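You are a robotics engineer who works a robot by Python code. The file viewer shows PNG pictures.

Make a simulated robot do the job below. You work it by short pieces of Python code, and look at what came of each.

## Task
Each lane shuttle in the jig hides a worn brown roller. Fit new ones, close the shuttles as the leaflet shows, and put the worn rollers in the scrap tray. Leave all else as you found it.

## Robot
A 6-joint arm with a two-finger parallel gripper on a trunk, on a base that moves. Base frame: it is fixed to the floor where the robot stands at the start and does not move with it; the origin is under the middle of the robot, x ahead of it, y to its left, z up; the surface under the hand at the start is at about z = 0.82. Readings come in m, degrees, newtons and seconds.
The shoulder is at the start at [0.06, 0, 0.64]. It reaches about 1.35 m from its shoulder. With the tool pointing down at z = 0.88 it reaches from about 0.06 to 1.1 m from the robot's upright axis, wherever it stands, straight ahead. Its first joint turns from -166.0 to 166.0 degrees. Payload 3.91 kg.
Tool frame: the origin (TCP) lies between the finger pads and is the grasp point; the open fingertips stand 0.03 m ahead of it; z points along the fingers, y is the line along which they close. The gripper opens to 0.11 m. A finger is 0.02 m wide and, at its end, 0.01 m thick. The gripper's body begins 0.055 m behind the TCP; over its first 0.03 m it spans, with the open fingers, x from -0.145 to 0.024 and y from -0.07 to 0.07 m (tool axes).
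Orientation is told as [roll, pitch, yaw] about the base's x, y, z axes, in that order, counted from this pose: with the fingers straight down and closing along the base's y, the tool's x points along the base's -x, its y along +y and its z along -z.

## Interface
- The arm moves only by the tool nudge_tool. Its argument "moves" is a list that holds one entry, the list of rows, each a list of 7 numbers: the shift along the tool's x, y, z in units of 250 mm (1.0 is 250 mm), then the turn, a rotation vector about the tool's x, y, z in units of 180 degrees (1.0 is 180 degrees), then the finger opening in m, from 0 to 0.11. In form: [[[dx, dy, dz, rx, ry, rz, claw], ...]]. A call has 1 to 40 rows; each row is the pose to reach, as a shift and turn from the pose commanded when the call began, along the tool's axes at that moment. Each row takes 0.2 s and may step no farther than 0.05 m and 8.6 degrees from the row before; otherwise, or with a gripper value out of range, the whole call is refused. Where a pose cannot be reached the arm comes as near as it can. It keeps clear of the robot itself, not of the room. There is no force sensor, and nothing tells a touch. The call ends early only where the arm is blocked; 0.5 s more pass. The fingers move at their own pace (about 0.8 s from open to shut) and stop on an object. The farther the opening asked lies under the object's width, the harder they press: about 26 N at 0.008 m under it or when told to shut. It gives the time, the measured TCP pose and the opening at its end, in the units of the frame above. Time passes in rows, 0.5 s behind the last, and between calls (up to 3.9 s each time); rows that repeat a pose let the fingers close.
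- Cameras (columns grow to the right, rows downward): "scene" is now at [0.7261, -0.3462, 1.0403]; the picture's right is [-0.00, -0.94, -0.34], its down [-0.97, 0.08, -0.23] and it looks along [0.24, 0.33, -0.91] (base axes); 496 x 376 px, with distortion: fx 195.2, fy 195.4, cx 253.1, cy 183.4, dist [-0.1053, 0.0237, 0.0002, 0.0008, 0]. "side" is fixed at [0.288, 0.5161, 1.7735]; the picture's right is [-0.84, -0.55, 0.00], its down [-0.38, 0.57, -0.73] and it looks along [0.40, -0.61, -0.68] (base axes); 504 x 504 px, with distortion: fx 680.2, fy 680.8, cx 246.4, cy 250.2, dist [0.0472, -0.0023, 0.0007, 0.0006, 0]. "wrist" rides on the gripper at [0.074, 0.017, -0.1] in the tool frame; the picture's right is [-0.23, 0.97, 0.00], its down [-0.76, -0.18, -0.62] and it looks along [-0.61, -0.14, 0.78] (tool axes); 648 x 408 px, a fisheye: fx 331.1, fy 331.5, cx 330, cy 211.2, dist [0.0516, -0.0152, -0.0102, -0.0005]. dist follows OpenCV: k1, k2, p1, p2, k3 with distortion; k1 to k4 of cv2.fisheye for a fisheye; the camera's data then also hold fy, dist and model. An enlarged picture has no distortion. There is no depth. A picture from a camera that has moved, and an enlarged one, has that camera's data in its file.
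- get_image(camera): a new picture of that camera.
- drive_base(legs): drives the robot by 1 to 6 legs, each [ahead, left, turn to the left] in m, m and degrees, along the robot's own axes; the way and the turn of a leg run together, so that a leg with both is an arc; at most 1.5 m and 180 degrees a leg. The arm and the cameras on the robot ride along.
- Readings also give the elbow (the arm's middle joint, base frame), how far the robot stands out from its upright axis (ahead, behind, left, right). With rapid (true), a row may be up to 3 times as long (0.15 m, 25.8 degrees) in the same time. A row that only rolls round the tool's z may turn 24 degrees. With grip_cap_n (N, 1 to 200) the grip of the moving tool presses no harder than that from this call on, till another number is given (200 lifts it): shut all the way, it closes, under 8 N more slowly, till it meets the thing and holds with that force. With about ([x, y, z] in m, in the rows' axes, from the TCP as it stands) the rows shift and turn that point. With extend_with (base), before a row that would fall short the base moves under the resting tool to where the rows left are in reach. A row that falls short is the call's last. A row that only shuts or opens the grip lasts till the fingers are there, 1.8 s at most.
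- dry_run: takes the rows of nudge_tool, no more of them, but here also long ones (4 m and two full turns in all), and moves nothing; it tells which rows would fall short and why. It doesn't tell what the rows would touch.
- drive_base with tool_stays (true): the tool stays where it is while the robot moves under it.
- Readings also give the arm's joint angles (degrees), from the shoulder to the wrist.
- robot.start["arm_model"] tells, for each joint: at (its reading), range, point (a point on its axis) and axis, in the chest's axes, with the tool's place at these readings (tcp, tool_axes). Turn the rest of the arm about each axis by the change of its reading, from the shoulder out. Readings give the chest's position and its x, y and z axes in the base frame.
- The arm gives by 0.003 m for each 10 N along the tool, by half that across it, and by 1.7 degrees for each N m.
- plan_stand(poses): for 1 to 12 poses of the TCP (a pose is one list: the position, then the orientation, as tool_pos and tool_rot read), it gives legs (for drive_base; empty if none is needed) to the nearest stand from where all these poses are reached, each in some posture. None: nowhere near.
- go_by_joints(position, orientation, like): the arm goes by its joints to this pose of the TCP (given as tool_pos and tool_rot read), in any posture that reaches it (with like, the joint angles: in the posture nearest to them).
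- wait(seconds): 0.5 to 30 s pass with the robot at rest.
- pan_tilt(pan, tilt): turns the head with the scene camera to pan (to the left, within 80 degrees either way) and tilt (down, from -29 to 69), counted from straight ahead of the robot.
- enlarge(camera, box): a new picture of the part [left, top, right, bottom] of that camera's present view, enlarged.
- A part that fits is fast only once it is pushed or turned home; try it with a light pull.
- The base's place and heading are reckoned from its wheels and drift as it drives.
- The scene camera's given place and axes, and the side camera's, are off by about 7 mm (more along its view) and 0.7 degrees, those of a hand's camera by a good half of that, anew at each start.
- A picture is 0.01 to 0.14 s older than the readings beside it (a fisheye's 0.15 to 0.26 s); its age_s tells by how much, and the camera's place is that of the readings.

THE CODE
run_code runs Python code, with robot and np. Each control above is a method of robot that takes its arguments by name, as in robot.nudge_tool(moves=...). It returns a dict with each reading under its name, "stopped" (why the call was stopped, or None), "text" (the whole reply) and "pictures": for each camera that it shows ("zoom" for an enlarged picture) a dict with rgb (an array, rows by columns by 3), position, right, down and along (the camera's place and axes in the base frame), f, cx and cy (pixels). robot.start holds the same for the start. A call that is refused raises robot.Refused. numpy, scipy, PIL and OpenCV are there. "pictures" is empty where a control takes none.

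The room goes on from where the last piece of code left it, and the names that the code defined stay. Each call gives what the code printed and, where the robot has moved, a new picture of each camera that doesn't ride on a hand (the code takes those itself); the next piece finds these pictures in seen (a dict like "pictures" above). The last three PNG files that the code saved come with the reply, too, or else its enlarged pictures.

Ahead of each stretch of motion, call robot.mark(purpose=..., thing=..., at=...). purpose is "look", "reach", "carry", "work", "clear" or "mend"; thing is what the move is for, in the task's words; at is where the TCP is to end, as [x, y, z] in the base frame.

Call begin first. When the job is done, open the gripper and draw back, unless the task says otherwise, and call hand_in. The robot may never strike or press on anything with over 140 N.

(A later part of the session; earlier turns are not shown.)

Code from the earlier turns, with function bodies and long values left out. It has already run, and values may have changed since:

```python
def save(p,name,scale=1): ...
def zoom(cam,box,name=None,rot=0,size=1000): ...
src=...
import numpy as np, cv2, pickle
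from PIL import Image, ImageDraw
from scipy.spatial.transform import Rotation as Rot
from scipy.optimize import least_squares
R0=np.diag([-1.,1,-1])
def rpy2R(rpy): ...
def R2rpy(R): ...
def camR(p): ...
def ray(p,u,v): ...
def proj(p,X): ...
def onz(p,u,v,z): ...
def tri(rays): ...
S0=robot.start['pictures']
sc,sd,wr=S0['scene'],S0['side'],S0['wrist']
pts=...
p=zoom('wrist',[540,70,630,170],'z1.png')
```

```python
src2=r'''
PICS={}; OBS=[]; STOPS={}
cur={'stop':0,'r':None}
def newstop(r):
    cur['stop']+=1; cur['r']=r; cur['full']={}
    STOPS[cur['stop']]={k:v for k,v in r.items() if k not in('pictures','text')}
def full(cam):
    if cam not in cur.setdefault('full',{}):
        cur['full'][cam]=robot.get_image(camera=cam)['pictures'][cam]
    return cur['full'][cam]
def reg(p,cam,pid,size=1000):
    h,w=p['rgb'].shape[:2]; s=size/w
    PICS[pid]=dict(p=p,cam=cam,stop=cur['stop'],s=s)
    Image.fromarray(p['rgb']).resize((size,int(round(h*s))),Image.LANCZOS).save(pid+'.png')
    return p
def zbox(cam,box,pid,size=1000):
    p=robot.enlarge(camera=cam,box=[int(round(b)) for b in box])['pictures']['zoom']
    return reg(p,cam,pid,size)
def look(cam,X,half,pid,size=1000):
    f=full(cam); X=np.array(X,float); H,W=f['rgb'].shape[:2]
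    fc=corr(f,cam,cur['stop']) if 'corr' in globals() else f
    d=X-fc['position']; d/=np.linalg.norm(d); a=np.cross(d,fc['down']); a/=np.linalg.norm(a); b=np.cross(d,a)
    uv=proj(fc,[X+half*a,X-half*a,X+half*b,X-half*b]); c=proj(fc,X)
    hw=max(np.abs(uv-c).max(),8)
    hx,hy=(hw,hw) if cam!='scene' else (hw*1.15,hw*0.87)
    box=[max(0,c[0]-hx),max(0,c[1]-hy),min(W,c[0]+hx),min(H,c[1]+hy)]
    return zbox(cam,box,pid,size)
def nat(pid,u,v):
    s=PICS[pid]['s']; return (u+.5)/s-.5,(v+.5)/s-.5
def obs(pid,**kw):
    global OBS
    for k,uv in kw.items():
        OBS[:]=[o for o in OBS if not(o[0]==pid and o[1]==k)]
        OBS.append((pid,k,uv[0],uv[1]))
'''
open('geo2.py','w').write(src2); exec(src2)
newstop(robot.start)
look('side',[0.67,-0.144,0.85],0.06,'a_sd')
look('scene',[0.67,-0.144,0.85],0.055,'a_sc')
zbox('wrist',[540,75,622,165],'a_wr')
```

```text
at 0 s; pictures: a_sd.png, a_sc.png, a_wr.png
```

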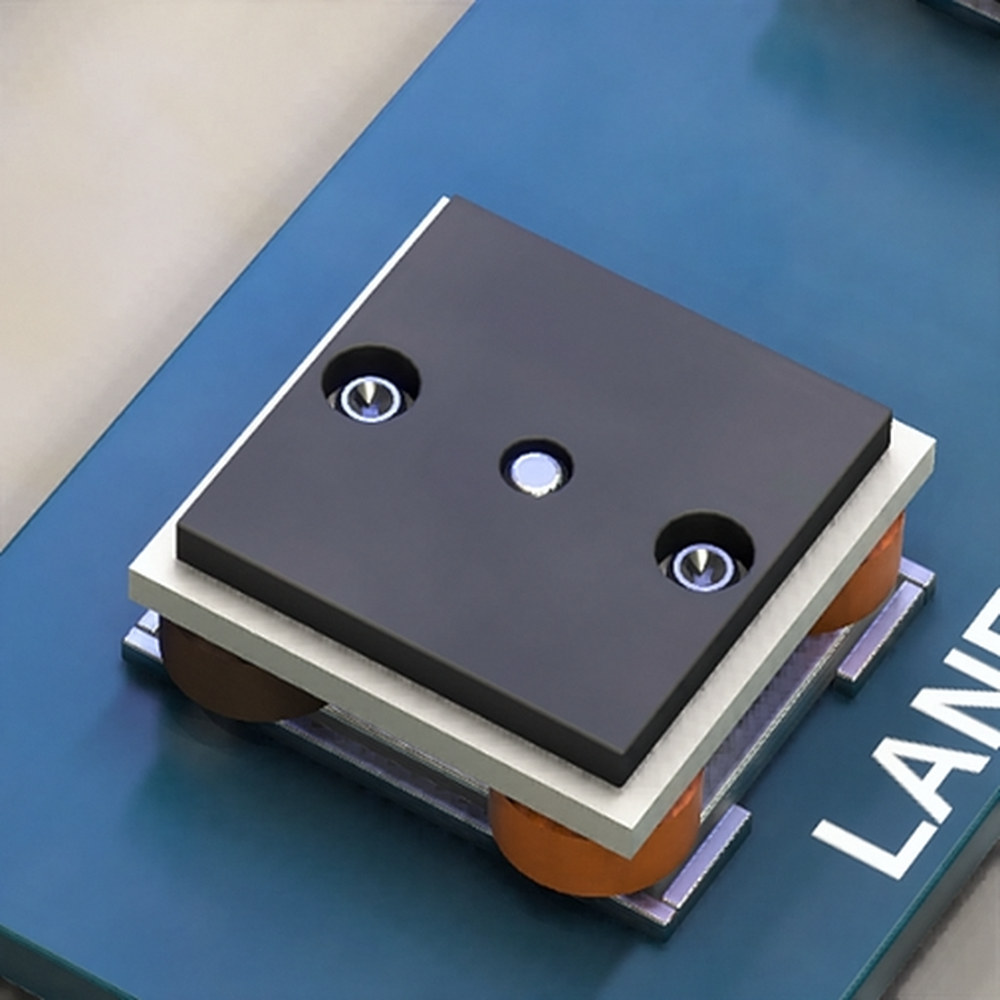

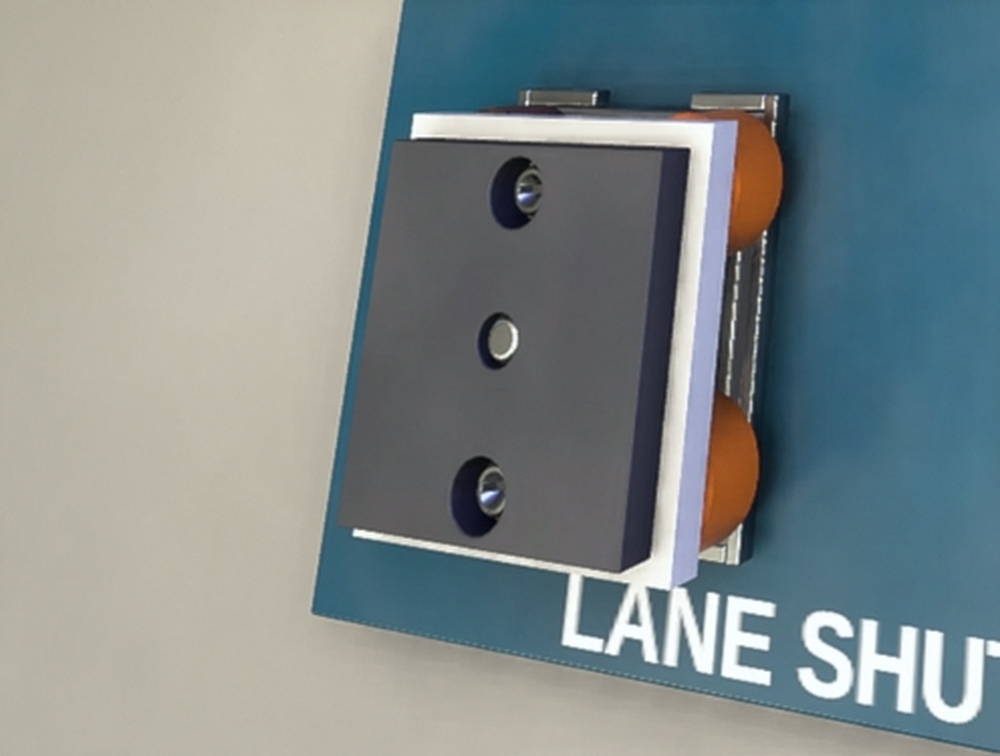

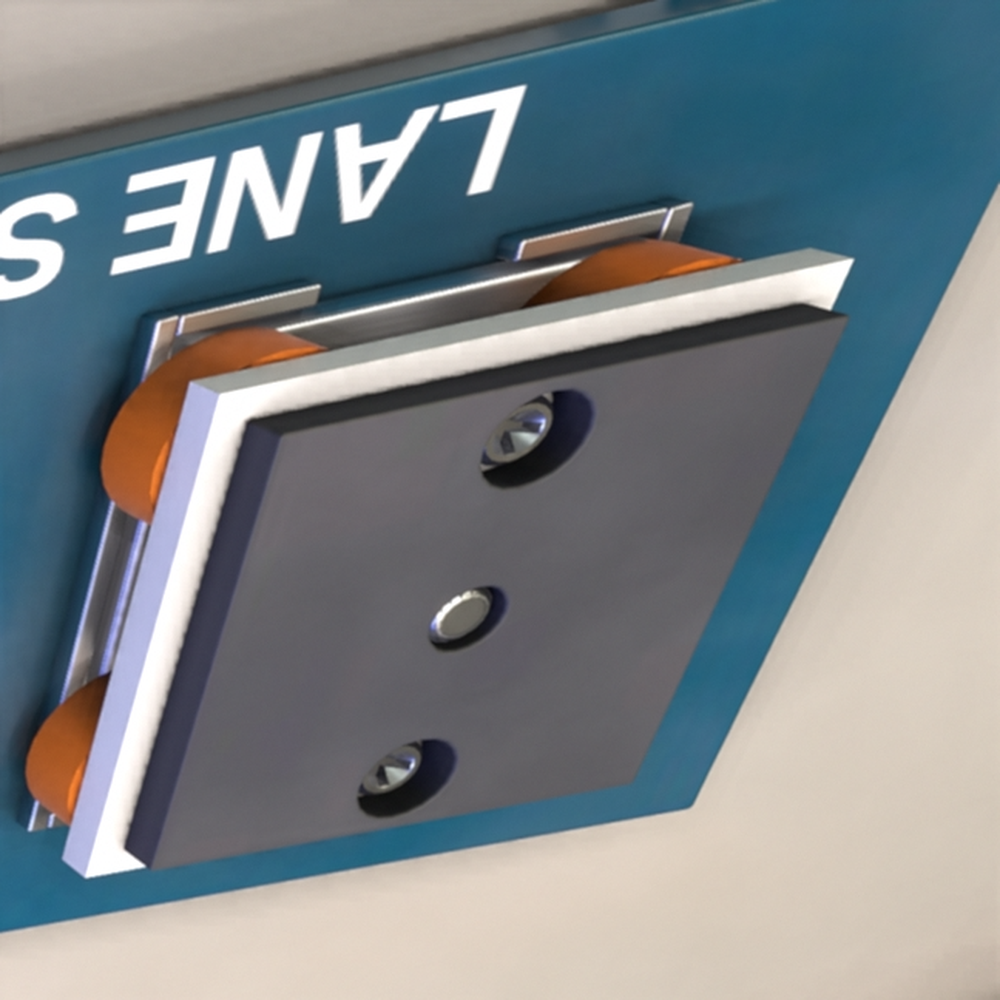

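```python
look('side',[0.67,-0.288,0.855],0.06,'b_sd')
look('scene',[0.67,-0.283,0.85],0.055,'b_sc')
zbox('wrist',[390,85,495,195],'b_wr')
```

```text
at 0 s; pictures: b_sd.png, b_sc.png, b_wr.png
```

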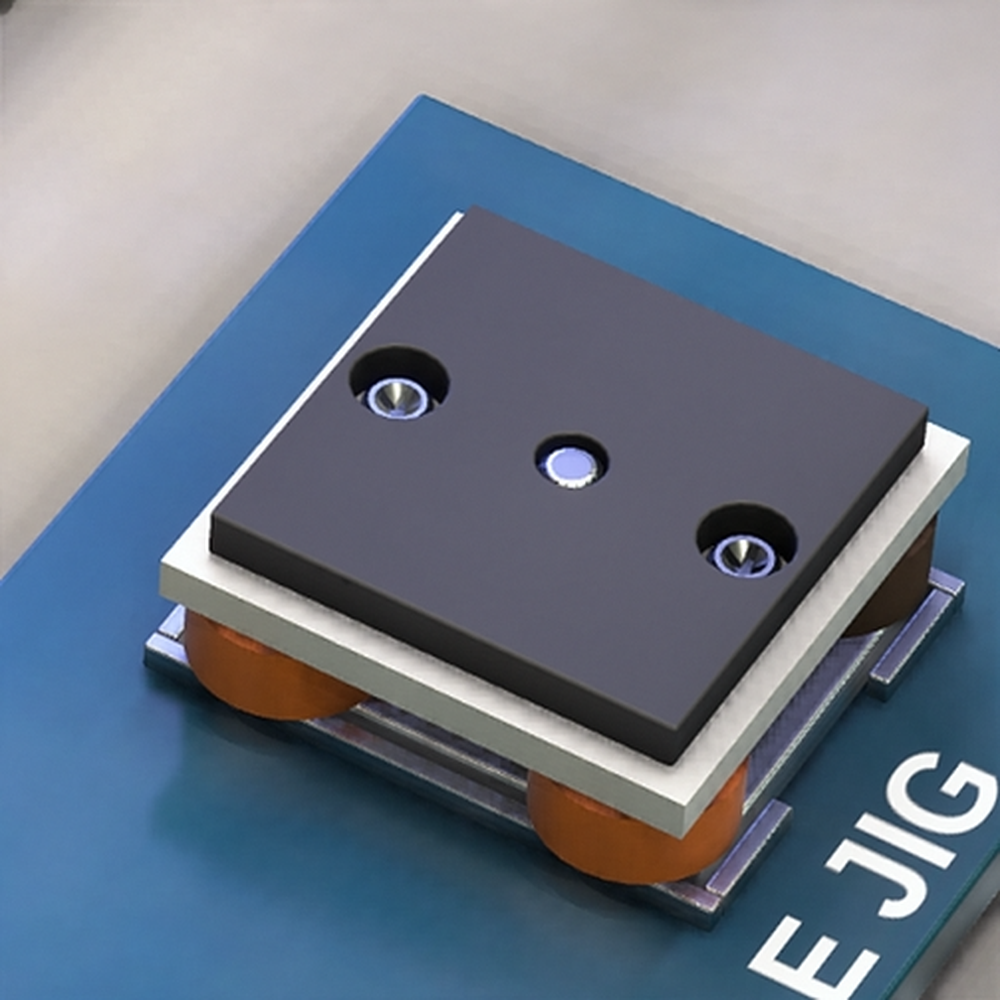

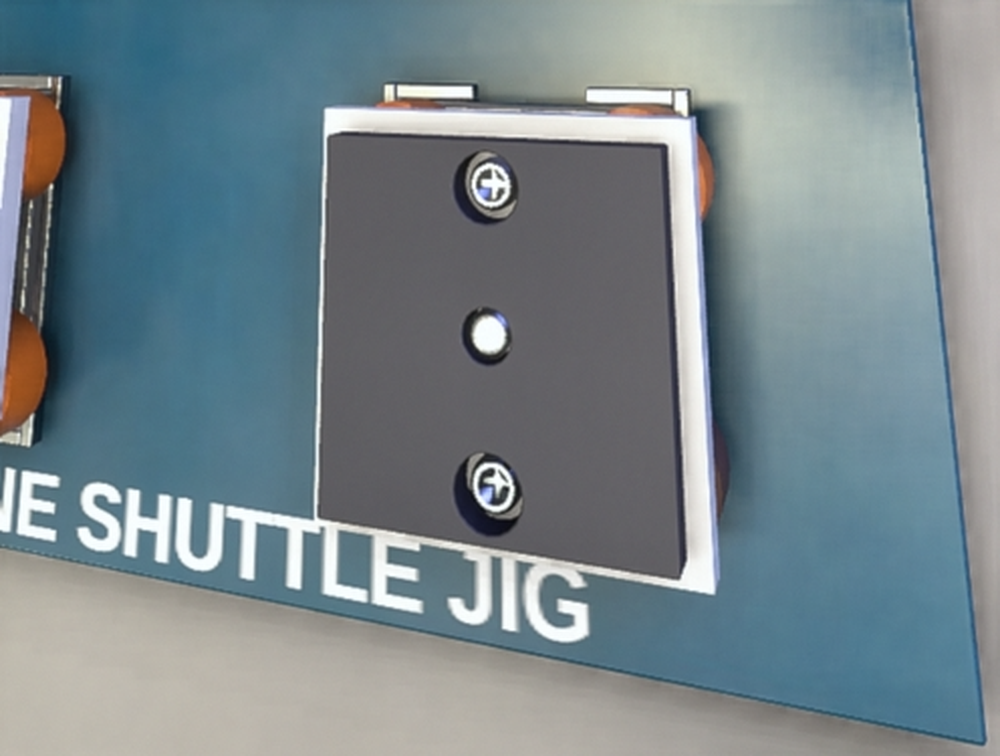

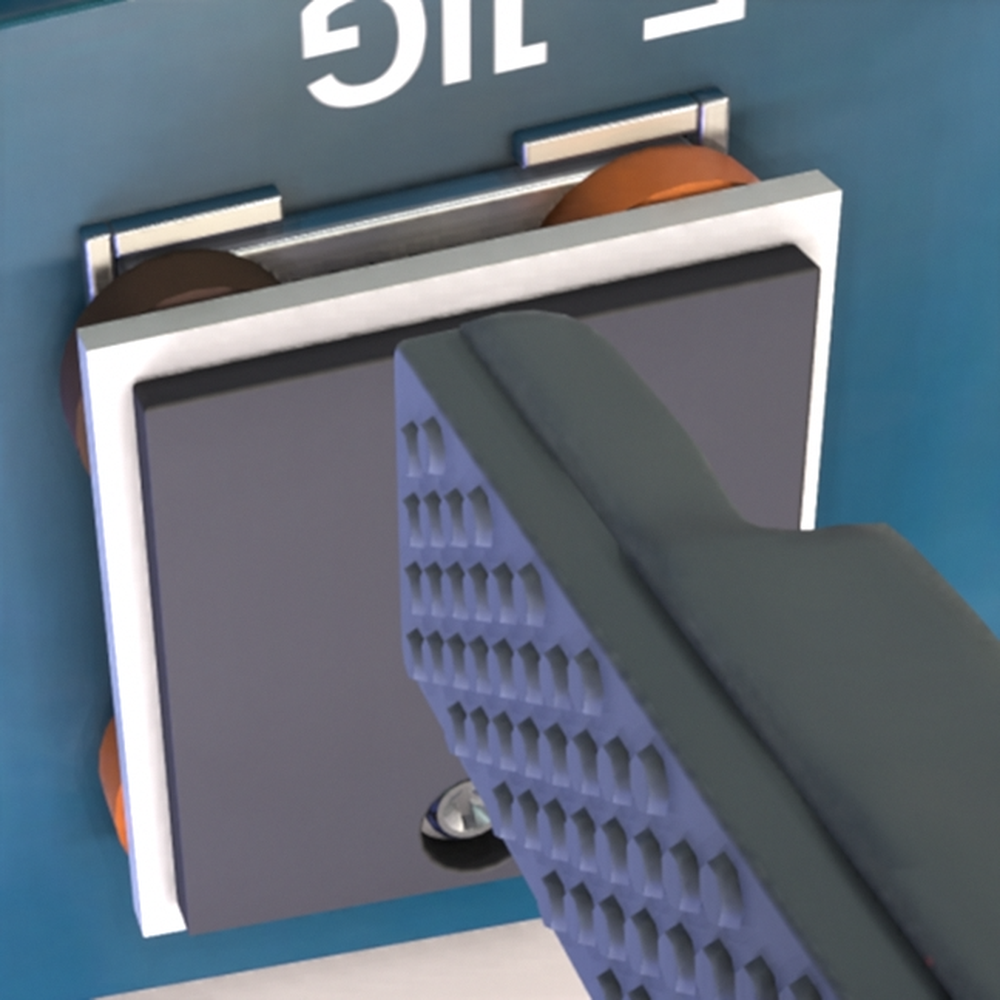

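```python
obs('a_sd',Apad_FR=(455,195),Apad_NR=(891,411),Apad_NL=(623,755),Apad_FL=(176,522),Apl_FL=(129,567),Apl_NL=(633,829),Apl_NR=(936,440),Apin=(536,473),AsF=(370,399),AsN=(704,567))
obs('a_sc',Apad_FL=(396,141),Apad_FR=(662,149),Apad_NR=(621,571),Apad_NL=(338,523),Apl_FL=(414,114),Apl_FR=(716,121),Apl_NR=(671,589),Apl_NL=(353,535),Apin=(502,339),AsF=(529,189),AsN=(492,492),jig_NL=(312,611))
obs('a_wr',Apad_NR=(283,432),Apad_NL=(848,317),Apad_FL=(633,781),Apad_FR=(155,868),Apl_NR=(218,393),Apl_NL=(854,258),Apl_FR=(86,878),Apin=(462,616),AsN=(522,433),AsF=(394,768),jig_FL=(692,808))
obs('b_sd',Bpad_FR=(472,206),Bpad_NR=(929,408),Bpad_NL=(678,730),Bpad_FL=(211,514),Bpl_FL=(161,561),Bpl_NL=(686,807),Bpl_NR=(971,440),Bpin=(571,467),BsF=(398,399),BsN=(746,556),jig_FR=(421,95))
obs('b_sc',Bpad_FL=(329,137),Bpad_FR=(665,148),Bpad_NR=(680,579),Bpad_NL=(316,517),Bpl_FL=(325,109),Bpl_FR=(692,118),Bpl_NR=(715,594),Bpin=(488,335),BsF=(491,186),BsN=(494,486),jig_NR=(984,742))
obs('b_wr',Bpad_NR=(147,407),Bpad_NL=(819,268),Bpad_FR=(189,934),Bpl_NR=(87,349),Bpl_NL=(842,191),Bpl_FR=(144,937))
zbox('side',[178,240,265,320],'y_sd')
zbox('scene',[165,100,305,170],'y_sc')
zbox('side',[210,250,375,405],'j_sd')
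```

```text
at 0 s; pictures: y_sd.png, y_sc.png, j_sd.png
```

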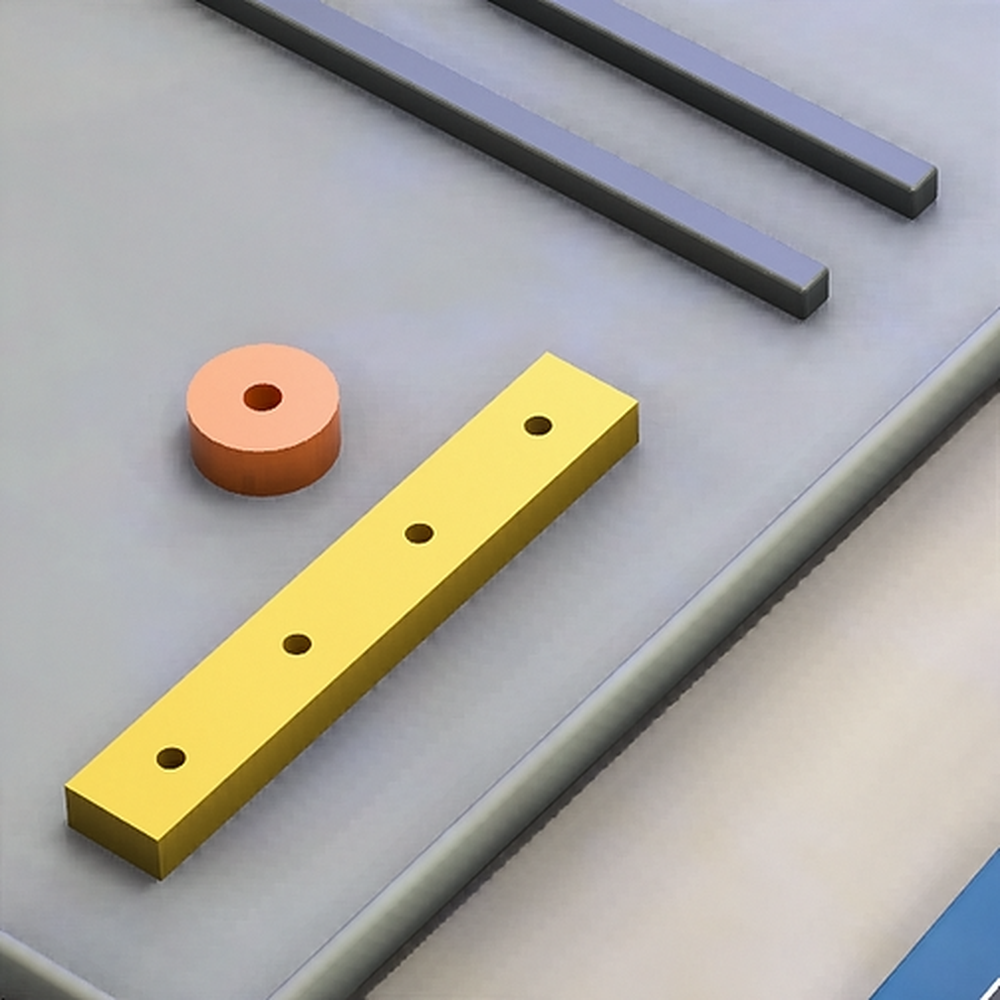

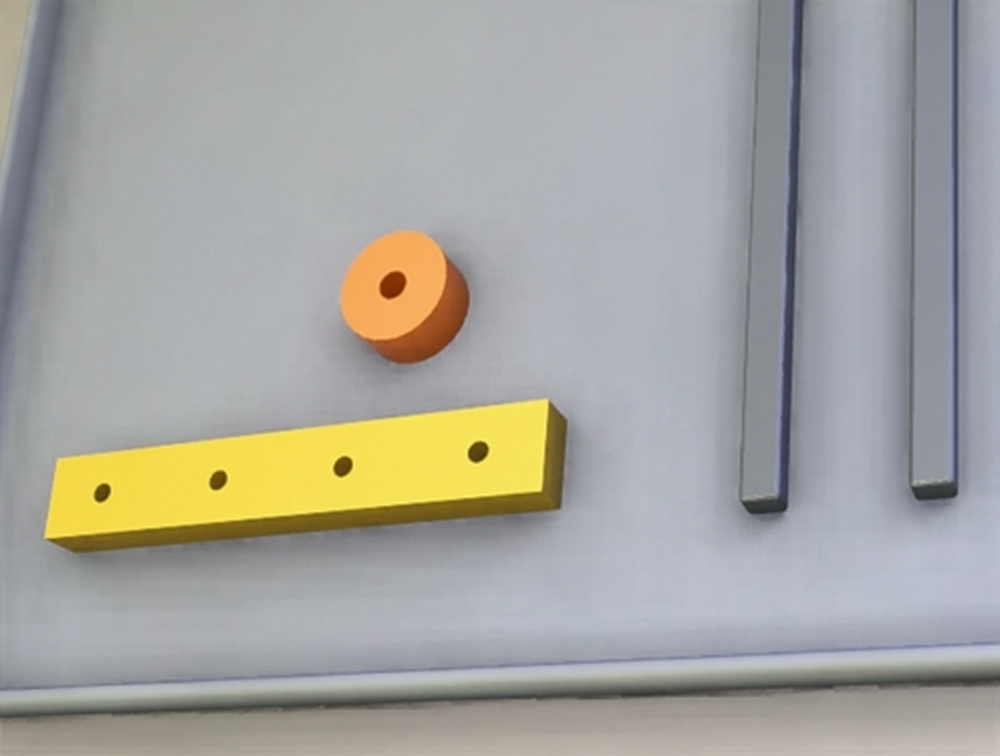

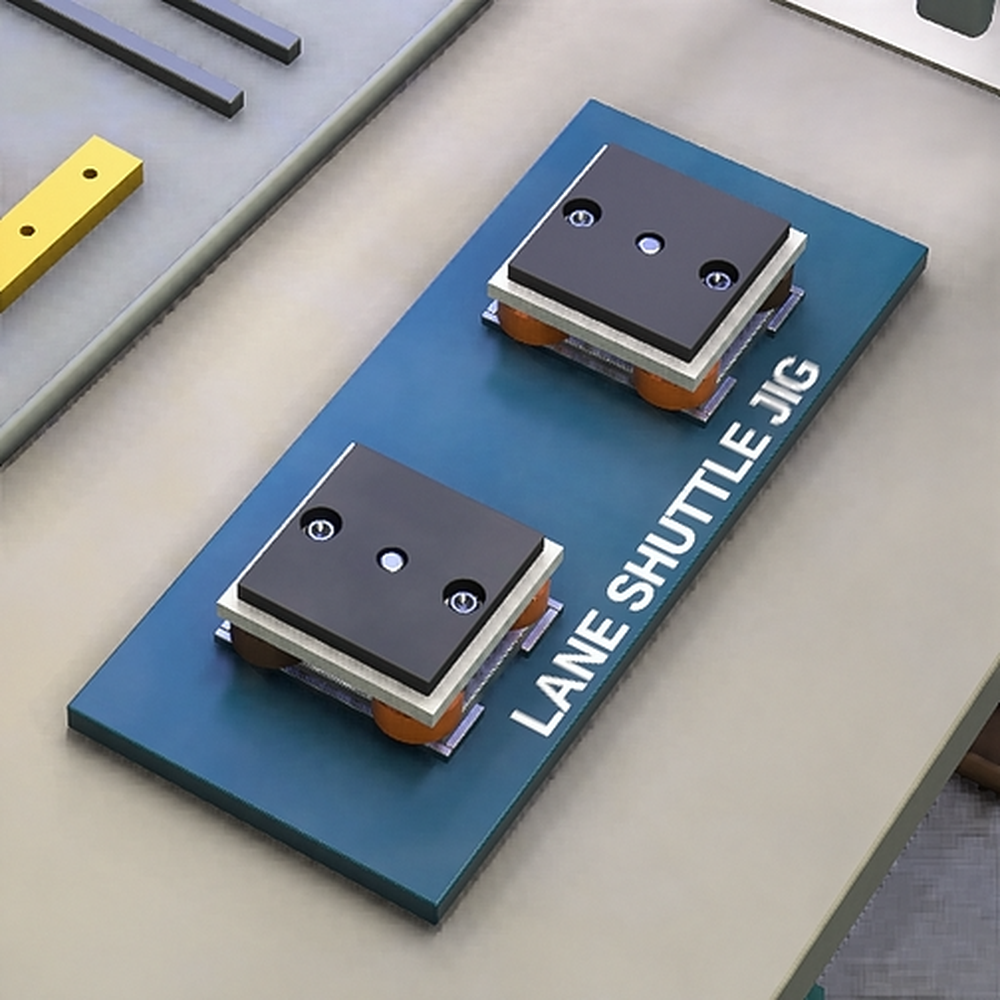

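```python
zbox('side',[165,160,325,270],'r_sd')
zbox('scene',[262,0,496,160],'r_sc')
zbox('wrist',[335,45,640,215],'j_wr')
```

```text
at 0 s; pictures: r_sd.png, r_sc.png, j_wr.png
```

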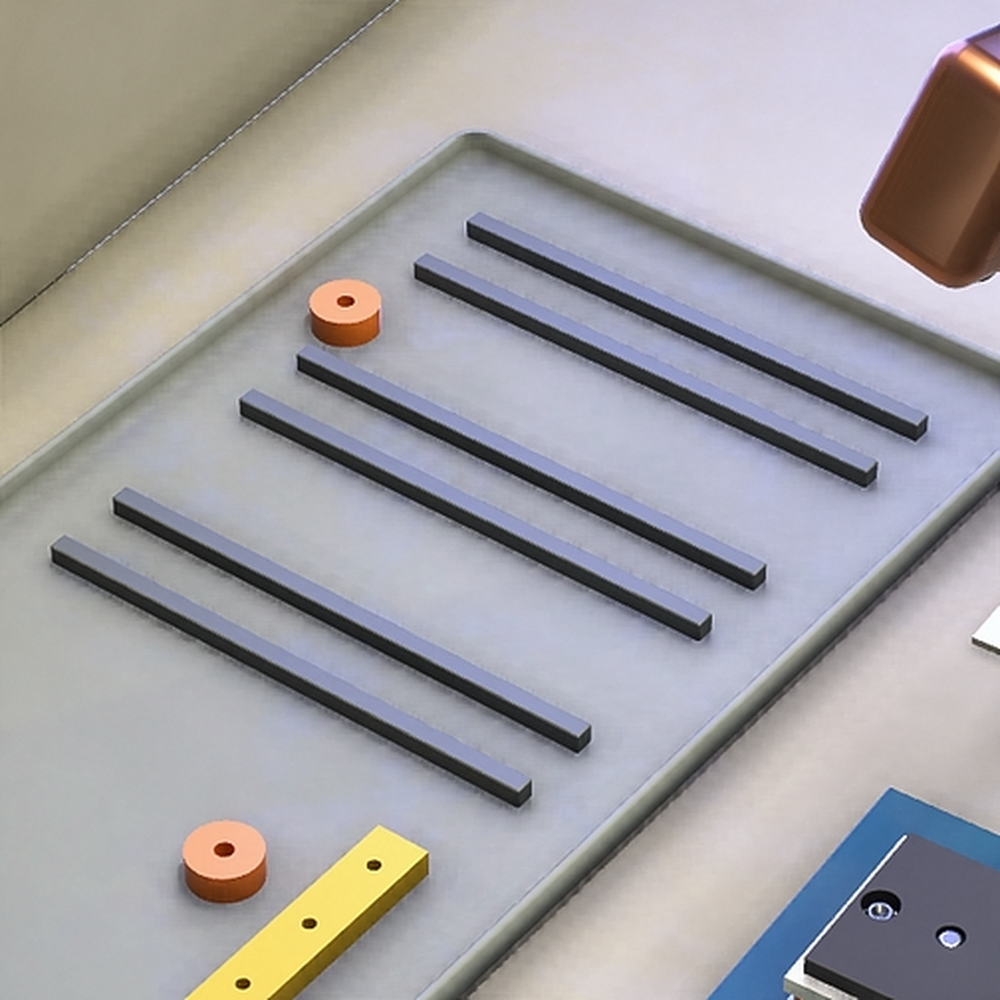

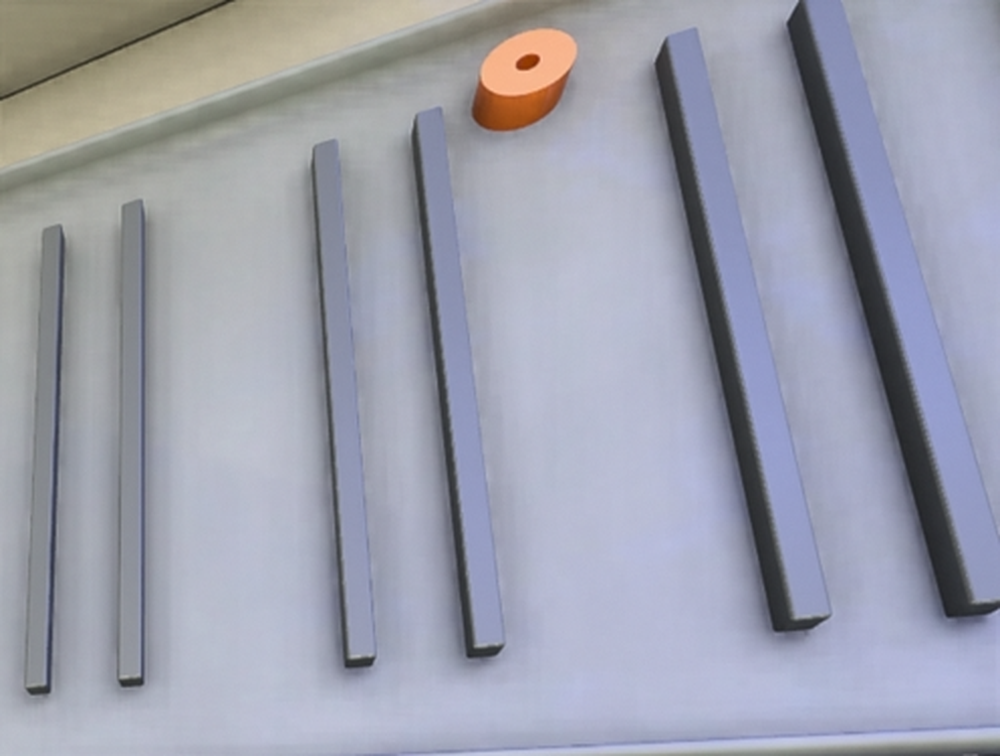

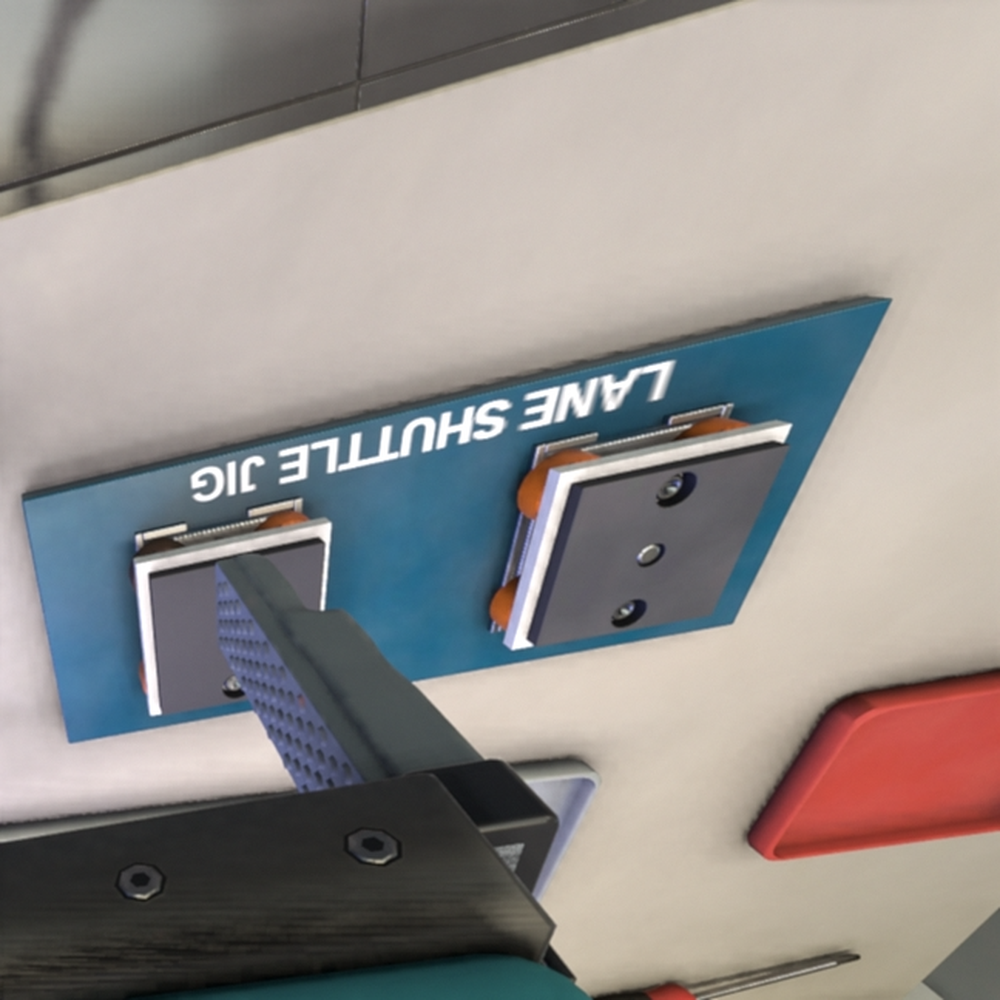

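```python
obs('y_sd',h1=(171,758),h2=(297,643),h3=(419,533),h4=(538,425),n1=(262,397),y_FL=(65,787),y_NL=(160,840),y_NR=(639,400),y_FR=(548,351),y_NLb=(162,880),y_NRb=(639,441))
obs('y_sc',h1=(102,492),h2=(218,480),h3=(343,466),h4=(478,451),n1=(392,285),y_FL=(57,458),y_NL=(45,539),y_NR=(543,492),y_FR=(549,400),y_NLb=(76,552),y_NRb=(560,509))
obs('j_sd',jig_FL=(68,709),jig_NL=(437,905),jig_NR=(928,247))
obs('j_wr',jig_NL=(891,300),jig_NR=(24,499),jig_FR=(69,742))
obs('r_sd',n2=(345,301),r1NL=(519,793),r1FR=(65,535),r2NL=(578,739),r2FR=(126,488),r3NL=(699,626),r3FR=(252,389),r4NL=(754,576),r4FR=(309,346),r5NL=(866,473),r5FR=(426,253),r6NL=(917,427))
obs('r_sc',n2=(527,62),r1NL=(25,688),r1FR=(61,224),r2NL=(118,680),r2FR=(142,199),r3NL=(347,660),r3FR=(337,139),r4NL=(474,649),r4FR=(441,107),r5NL=(794,620),r5FR=(696,28),r6NL=(975,603))
src3=r'''
CAL={'side':np.zeros(6),'scene':np.zeros(6),'wrist':np.zeros(6)}
DST={}; PT={}; LEVEL=[]; TOOLPT={}
def corr(p,cam,stop=None,cal=None,dst=None):
    c=(cal or CAL)[cam]; R=camR(p); U,_,Vt=np.linalg.svd(R); R=U@Vt
    pos=p['position']+R@c[:3]; R=R@Rot.from_rotvec(c[3:]).as_matrix()
    d=(DST if dst is None else dst).get(stop)
    if d is not None and cam!='side':
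        t=np.array(STOPS[stop]['tool_pos']); Q=Rot.from_rotvec(d[3:]).as_matrix()
        pos=t+d[:3]+Q@(pos-t); R=Q@R
    q=dict(p); q.update(position=pos,right=R[:,0],down=R[:,1],along=R[:,2]); return q
def cp(pid): P=PICS[pid]; return corr(P['p'],P['cam'],P['stop'])
def pray(pid,u,v): return ray(cp(pid),*nat(pid,u,v))
def pz(pid,u,v,z): return onz(cp(pid),*nat(pid,u,v),z)
def pproj(pid,X): return (proj(cp(pid),X)+.5)*PICS[pid]['s']-.5
def ptri(*a): return tri([pray(*x) for x in a])
'''
open('geo3.py','w').write(src3); exec(src3)
def BA(sp=0.0005,sr=0.15,verbose=True):
    names=sorted({o[1] for o in OBS}); 
    names=[n for n in names if len({(PICS[o[0]]['cam'],PICS[o[0]]['stop'] if PICS[o[0]]['cam']!='side' else 0) for o in OBS if o[1]==n})>1]
    ob=[o for o in OBS if o[1] in names]
    stops=sorted({PICS[o[0]]['stop'] for o in ob if PICS[o[0]]['cam']!='side'})
    X0=np.array([tri([pray(o[0],o[2],o[3]) for o in ob if o[1]==n])[0] for n in names])
    cams=['side','scene','wrist']; ns=len(stops); ix={n:i for i,n in enumerate(names)}
    bypic={}
    for o in ob: bypic.setdefault(o[0],[]).append(o)
    def unpack(x):
        return {c:x[6*i:6*i+6] for i,c in enumerate(cams)},{s:x[18+6*i:24+6*i] for i,s in enumerate(stops)},x[18+6*ns:].reshape(-1,3)
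    def res(x,det=False):
        cal,dst,X=unpack(x); r=[];D=[]
        for pid,os_ in bypic.items():
            P=PICS[pid]; q=corr(P['p'],P['cam'],P['stop'],cal,dst)
            uv=(np.atleast_2d(proj(q,X[[ix[o[1]] for o in os_]]))+.5)*P['s']-.5
            e=uv-np.array([o[2:4] for o in os_]); r.append((e/1.5).ravel())
            D+=[(pid,o[1],ee) for o,ee in zip(os_,e)]
        if det: return D
        for c,(a,b) in zip(cams,[(0.006,0.6),(0.006,0.6),(0.0035,0.35)]):
            r.append(cal[c][:3]/a); r.append(cal[c][3:]/np.radians(b))
        for s in stops: r.append(dst[s][:3]/sp); r.append(dst[s][3:]/np.radians(sr))
        for g in LEVEL:
            z=np.array([X[ix[n],2] for n in g if n in ix])
            if len(z)>1: r.append((z-z.mean())/0.0002)
        return np.concatenate(r)
    x0=np.concatenate([CAL[c] for c in cams]+[DST.get(s,np.zeros(6)) for s in stops]+[X0.ravel()])
    s=least_squares(res,x0,loss='soft_l1',f_scale=2,x_scale=1e-3)
    cal,dst,X=unpack(s.x); CAL.update(cal); DST.update(dst); PT.update({n:X[i] for n,i in ix.items()})
    D=res(s.x,True); e=np.array([np.linalg.norm(d[2]) for d in D])
    if verbose:
        print('rms',np.sqrt((e**2).mean()),'worst',[(D[i][0],D[i][1],np.round(D[i][2],1)) for i in np.argsort(-e)[:5]])
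        for c in cams: print(c,CAL[c][:3]*1000,np.degrees(CAL[c][3:]))
        for st in stops: print('stop',st,DST[st][:3]*1000,np.degrees(DST[st][3:]))
    return s
LEVEL[:]=[[a+'pad_'+c for a in 'AB' for c in('FL','FR','NL','NR')],[a+'pl_'+c for a in 'AB' for c in('FL','FR','NL','NR')],['jig_'+c for c in('FL','FR','NL','NR')],['h1','h2','h3','h4','y_FL','y_NL','y_NR','y_FR'],['n1','n2'],[f'r{i}{c}' for i in range(1,7) for c in('NL','FR')],['AsF','AsN','BsF','BsN']]
s=BA()
for n in sorted(PT): print(n,PT[n])
```

```text
rms 0.986541593843299 worst [('b_sc', 'Bpad_NL', array([3.1, 0.5])), ('j_sd', 'jig_FL', array([-0.8, -2.4])), ('a_wr', 'Apad_NR', array([-0.4,  2.5])), ('b_sc', 'Bpad_FR', array([-2. , -0.9])), ('j_wr', 'jig_NR', array([-0.5,  2. ]))]
side [-1.7046  7.1934  0.2582] [ 0.0288 -0.0917 -0.0459]
scene [  8.7659   0.7171 -16.0701] [ 0.1378 -0.0397  0.2926]
wrist [2.2197 0.3475 0.9364] [ 0.3132  0.0362 -0.2441]
stop 1 [ 0.0056 -0.0298  0.0326] [-0.0015  0.0467  0.0002]
Apad_FL [ 0.6979 -0.1083  0.853 ]
Apad_FR [ 0.6977 -0.1717  0.8531]
Apad_NL [ 0.6341 -0.1081  0.8529]
Apad_NR [ 0.6339 -0.1717  0.8529]
Apin [ 0.6659 -0.14    0.852 ]
Apl_FL [ 0.702  -0.104   0.8462]
Apl_FR [ 0.7021 -0.1763  0.8461]
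Apl_NL [ 0.6298 -0.1039  0.8462]
Apl_NR [ 0.6297 -0.1761  0.846 ]
AsF [ 0.69   -0.1399  0.8502]
AsN [ 0.6417 -0.1398  0.8504]
Bpad_FL [ 0.6975 -0.2588  0.853 ]
Bpad_FR [ 0.6976 -0.3229  0.8528]
Bpad_NL [ 0.6337 -0.2587  0.853 ]
Bpad_NR [ 0.6335 -0.3224  0.853 ]
Bpin [ 0.6655 -0.2904  0.8522]
Bpl_FL [ 0.7016 -0.2544  0.8462]
Bpl_FR [ 0.7018 -0.327   0.8461]
Bpl_NL [ 0.6296 -0.2544  0.8461]
Bpl_NR [ 0.6293 -0.3267  0.8461]
BsF [ 0.6896 -0.2906  0.8503]
BsN [ 0.6414 -0.2906  0.8503]
h1 [ 0.85   -0.1475  0.8242]
h2 [ 0.848  -0.1796  0.8243]
h3 [ 0.8459 -0.2116  0.8243]
h4 [ 0.8439 -0.2437  0.8243]
jig_FL [ 0.7279 -0.0652  0.8215]
jig_FR [ 0.7273 -0.3658  0.8215]
jig_NL [ 0.6044 -0.0653  0.8216]
jig_NR [ 0.6037 -0.3653  0.8216]
n1 [ 0.8864 -0.2223  0.8255]
n2 [ 1.0173 -0.4744  0.8256]
r1FR [ 1.0247 -0.3184  0.8218]
r1NL [ 0.8254 -0.2981  0.8218]
r2FR [ 1.0226 -0.3503  0.8217]
r2NL [ 0.8233 -0.3299  0.8217]
r3FR [ 1.0183 -0.4185  0.8218]
r3NL [ 0.8191 -0.398   0.8218]
r4FR [ 1.0161 -0.4504  0.8217]
r4NL [ 0.817  -0.4302  0.8218]
r5FR [ 1.0119 -0.5187  0.8218]
r5NL [ 0.8128 -0.4989  0.8217]
r6NL [ 0.8109 -0.5312  0.8217]
y_FL [ 0.8608 -0.133   0.8242]
y_FR [ 0.8526 -0.2594  0.8243]
y_NL [ 0.8407 -0.1321  0.8242]
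y_NLb [ 0.8411 -0.1322  0.8142]
y_NR [ 0.8328 -0.2582  0.8243]
y_NRb [ 0.8328 -0.2579  0.8147]
at 0 s; pictures: none, as the robot has not moved
```

```python
zbox('wrist',[165,155,245,235],'f1_wr')
zbox('wrist',[420,105,500,185],'f2_wr')
zbox('side',[350,180,420,255],'f_sd')
r0=robot.start; Rt=rpy2R(r0['tool_rot']); t=np.array(r0['tool_pos'])
for sx in(-1,1):
  for sy in (-1,1):
    X=t+Rt@np.array([0.01*sx,0.055*sy,0.03]); print(sx,sy,pproj('f1_wr' if sy<0 else 'f2_wr',X),pproj('f_sd',X))
```

```text
-1 -1 [752.5206 600.2531] [575.1336 368.5771]
-1 1 [281.4598 710.0558] [219.2865 813.9909]
1 -1 [551.7297 230.9727] [709.3882 419.569 ]
1 1 [277.932  281.3624] [358.7732 870.9626]
at 0 s; pictures: f1_wr.png, f2_wr.png, f_sd.png
```

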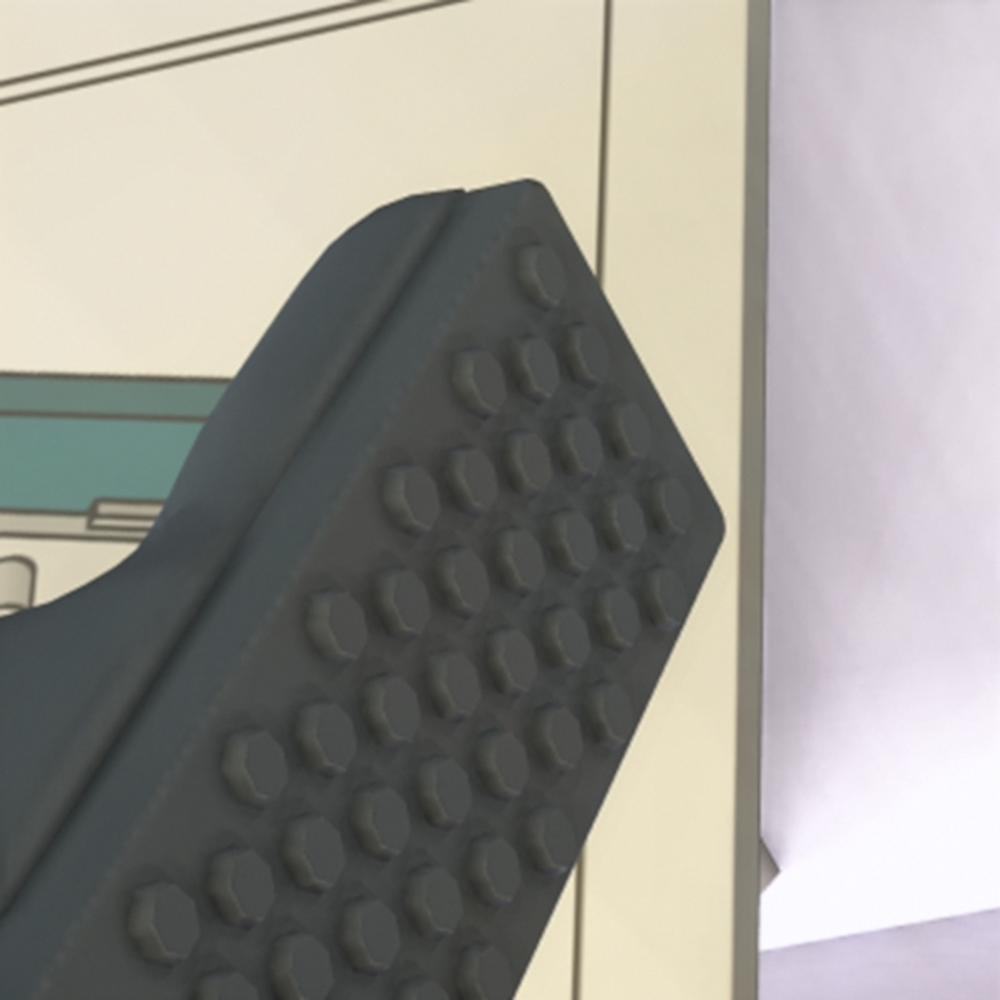

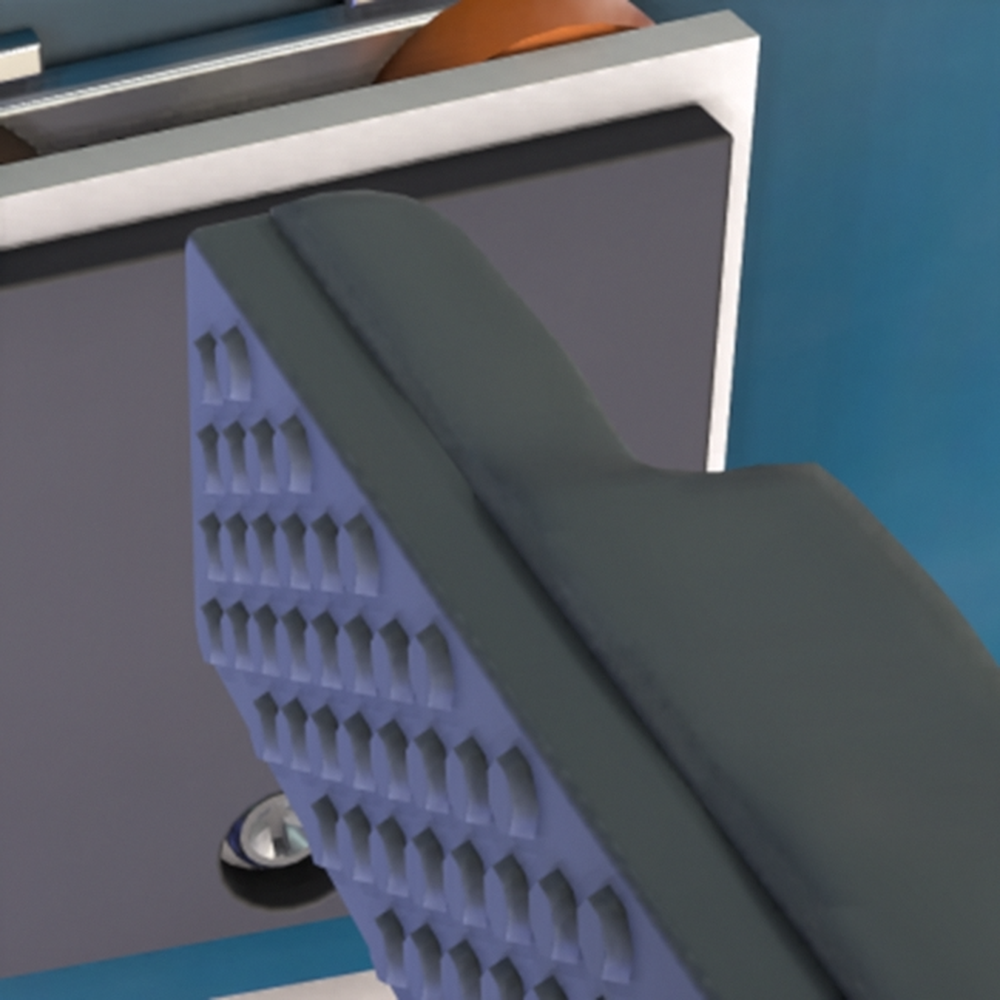

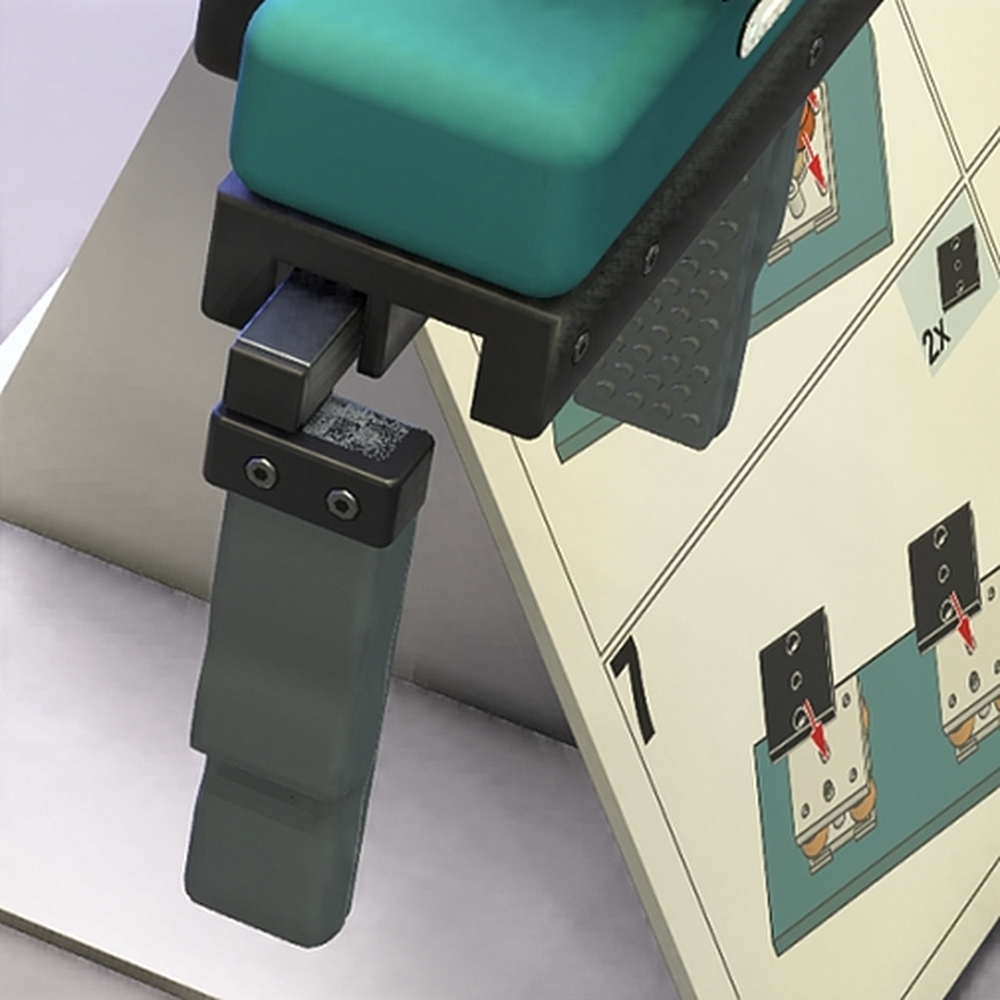

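```python
TOBS=[('f1_wr',(1,-1),(537,172)),('f1_wr',(-1,-1),(728,527)),('f_sd',(1,-1),(708,452)),('f2_wr',(1,1),(186,232)),('f2_wr',(-1,1),(198,650))]
FG=np.array([0.01,0.0003,0.03])
def toolpose(stop,dst=None):
    S=STOPS[stop]; d=(DST if dst is None else dst).get(stop,np.zeros(6))
    return np.array(S['tool_pos'])+d[:3], Rot.from_rotvec(d[3:]).as_matrix()@rpy2R(S['tool_rot'])
def BA(sp=0.0007,sr=0.2,verbose=True):
    global FG
    names=sorted({o[1] for o in OBS}); 
    names=[n for n in names if len({(PICS[o[0]]['cam'],PICS[o[0]]['stop'] if PICS[o[0]]['cam']!='side' else 0) for o in OBS if o[1]==n})>1]
    ob=[o for o in OBS if o[1] in names]
    stops=sorted({PICS[o[0]]['stop'] for o in ob if PICS[o[0]]['cam']!='side'})
    X0=np.array([tri([pray(o[0],o[2],o[3]) for o in ob if o[1]==n])[0] for n in names])
    cams=list(CAL); nc=6*len(cams); ns=len(stops); ix={n:i for i,n in enumerate(names)}
    bypic={}
    for o in ob: bypic.setdefault(o[0],[]).append(o)
    def unpack(x):
        return {c:x[6*i:6*i+6] for i,c in enumerate(cams)},{s:x[nc+6*i:nc+6+6*i] for i,s in enumerate(stops)},x[nc+6*ns:-3].reshape(-1,3),x[-3:]
    def res(x,det=False):
        cal,dst,X,fg=unpack(x); r=[];D=[]
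        for pid,os_ in bypic.items():
            P=PICS[pid]; q=corr(P['p'],P['cam'],P['stop'],cal,dst)
            uv=(np.atleast_2d(proj(q,X[[ix[o[1]] for o in os_]]))+.5)*P['s']-.5
            e=uv-np.array([o[2:4] for o in os_]); r.append((e/1.5).ravel())
            D+=[(pid,o[1],ee) for o,ee in zip(os_,e)]
        for pid,(sx,sy),uv in TOBS:
            P=PICS[pid]; q=corr(P['p'],P['cam'],P['stop'],cal,dst); t,R=toolpose(P['stop'],dst)
            e=(proj(q,t+R@np.array([sx*fg[0],sy*(STOPS[P['stop']]['width']/2+fg[1]),fg[2]]))+.5)*P['s']-.5-np.array(uv)
            r.append(e/4); D.append((pid,(sx,sy),e))
        if det: return D
        r.append((fg-[0.01,0.0003,0.03])/[0.001,0.0005,0.001])
        for c in cams:
            a,b=(0.0035,0.35) if c=='wrist' else (0.008,0.6)
            r.append(cal[c][:3]/a); r.append(cal[c][3:]/np.radians(b))
        for s in stops: r.append(dst[s][:3]/sp); r.append(dst[s][3:]/np.radians(sr))
        for g in LEVEL:
            z=np.array([X[ix[n],2] for n in g if n in ix])
            if len(z)>1: r.append((z-z.mean())/0.0002)
        return np.concatenate(r)
    x0=np.concatenate([CAL[c] for c in cams]+[DST.get(s,np.zeros(6)) for s in stops]+[X0.ravel(),FG])
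    s=least_squares(res,x0,loss='soft_l1',f_scale=2,x_scale=1e-3,max_nfev=25)
    cal,dst,X,FG=unpack(s.x); CAL.update(cal); DST.update(dst); PT.update({n:X[i] for n,i in ix.items()})
    D=res(s.x,True); e=np.array([np.linalg.norm(d[2]) for d in D])
    if verbose:
        print('rms',np.sqrt((e**2).mean()),'worst',[(D[i][0],D[i][1],np.round(D[i][2],1)) for i in np.argsort(-e)[:6]],'FG',FG)
        for c in cams: print(c,CAL[c][:3]*1000,np.degrees(CAL[c][3:]))
        for st in stops: print('stop',st,DST[st][:3]*1000,np.degrees(DST[st][3:]))
    return s
s=BA()
for n in ['Apin','Bpin','AsF','AsN','BsF','BsN','Apl_FL','Apl_NR','jig_FL','jig_NR','h1','h4','y_NLb','n1','n2','r1NL']: print(n,PT[n])
zbox('side',[0,265,110,375],'d_sd')
zbox('scene',[90,40,180,115],'d_sc')
zbox('side',[290,20,504,290],'l_sd')
```

```text
rms 1.1250105252438527 worst [('f_sd', (1, -1), array([ 0.2, -3.8])), ('b_sc', 'Bpad_NL', array([3.3, 0.5])), ('j_sd', 'jig_FL', array([-1.1, -2.5])), ('a_wr', 'Apad_NR', array([-0.3,  2.5])), ('f1_wr', (-1, -1), array([1.9, 1.6])), ('f2_wr', (-1, 1), array([-1. , -2.2]))] FG [0.0099 0.0003 0.0305]
side [-0.9649  3.1018  3.6474] [ 0.0166 -0.0834 -0.0671]
scene [  4.242    1.0028 -21.4306] [ 0.151  -0.0075  0.2719]
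wrist [ 4.3936  3.336  -3.6344] [ 0.242   0.0892 -0.2461]
stop 1 [-0.0084 -0.0007  0.0356] [ 0.0378  0.0623 -0.0009]
Apin [ 0.6648 -0.1393  0.8601]
Bpin [ 0.6644 -0.2885  0.8603]
AsF [ 0.6886 -0.1392  0.8583]
AsN [ 0.6408 -0.1392  0.8584]
BsF [ 0.6883 -0.2886  0.8584]
BsN [ 0.6405 -0.2887  0.8583]
Apl_FL [ 0.7006 -0.1036  0.8543]
Apl_NR [ 0.6289 -0.1752  0.8541]
jig_FL [ 0.7262 -0.0651  0.8299]
jig_NR [ 0.6032 -0.3628  0.8299]
h1 [ 0.8474 -0.1467  0.8325]
h4 [ 0.8413 -0.2421  0.8325]
y_NLb [ 0.8385 -0.1316  0.8226]
n1 [ 0.8834 -0.2209  0.8337]
n2 [ 1.0133 -0.4709  0.8338]
r1NL [ 0.8229 -0.2961  0.83  ]
at 0 s; pictures: d_sd.png, d_sc.png, l_sd.png
```

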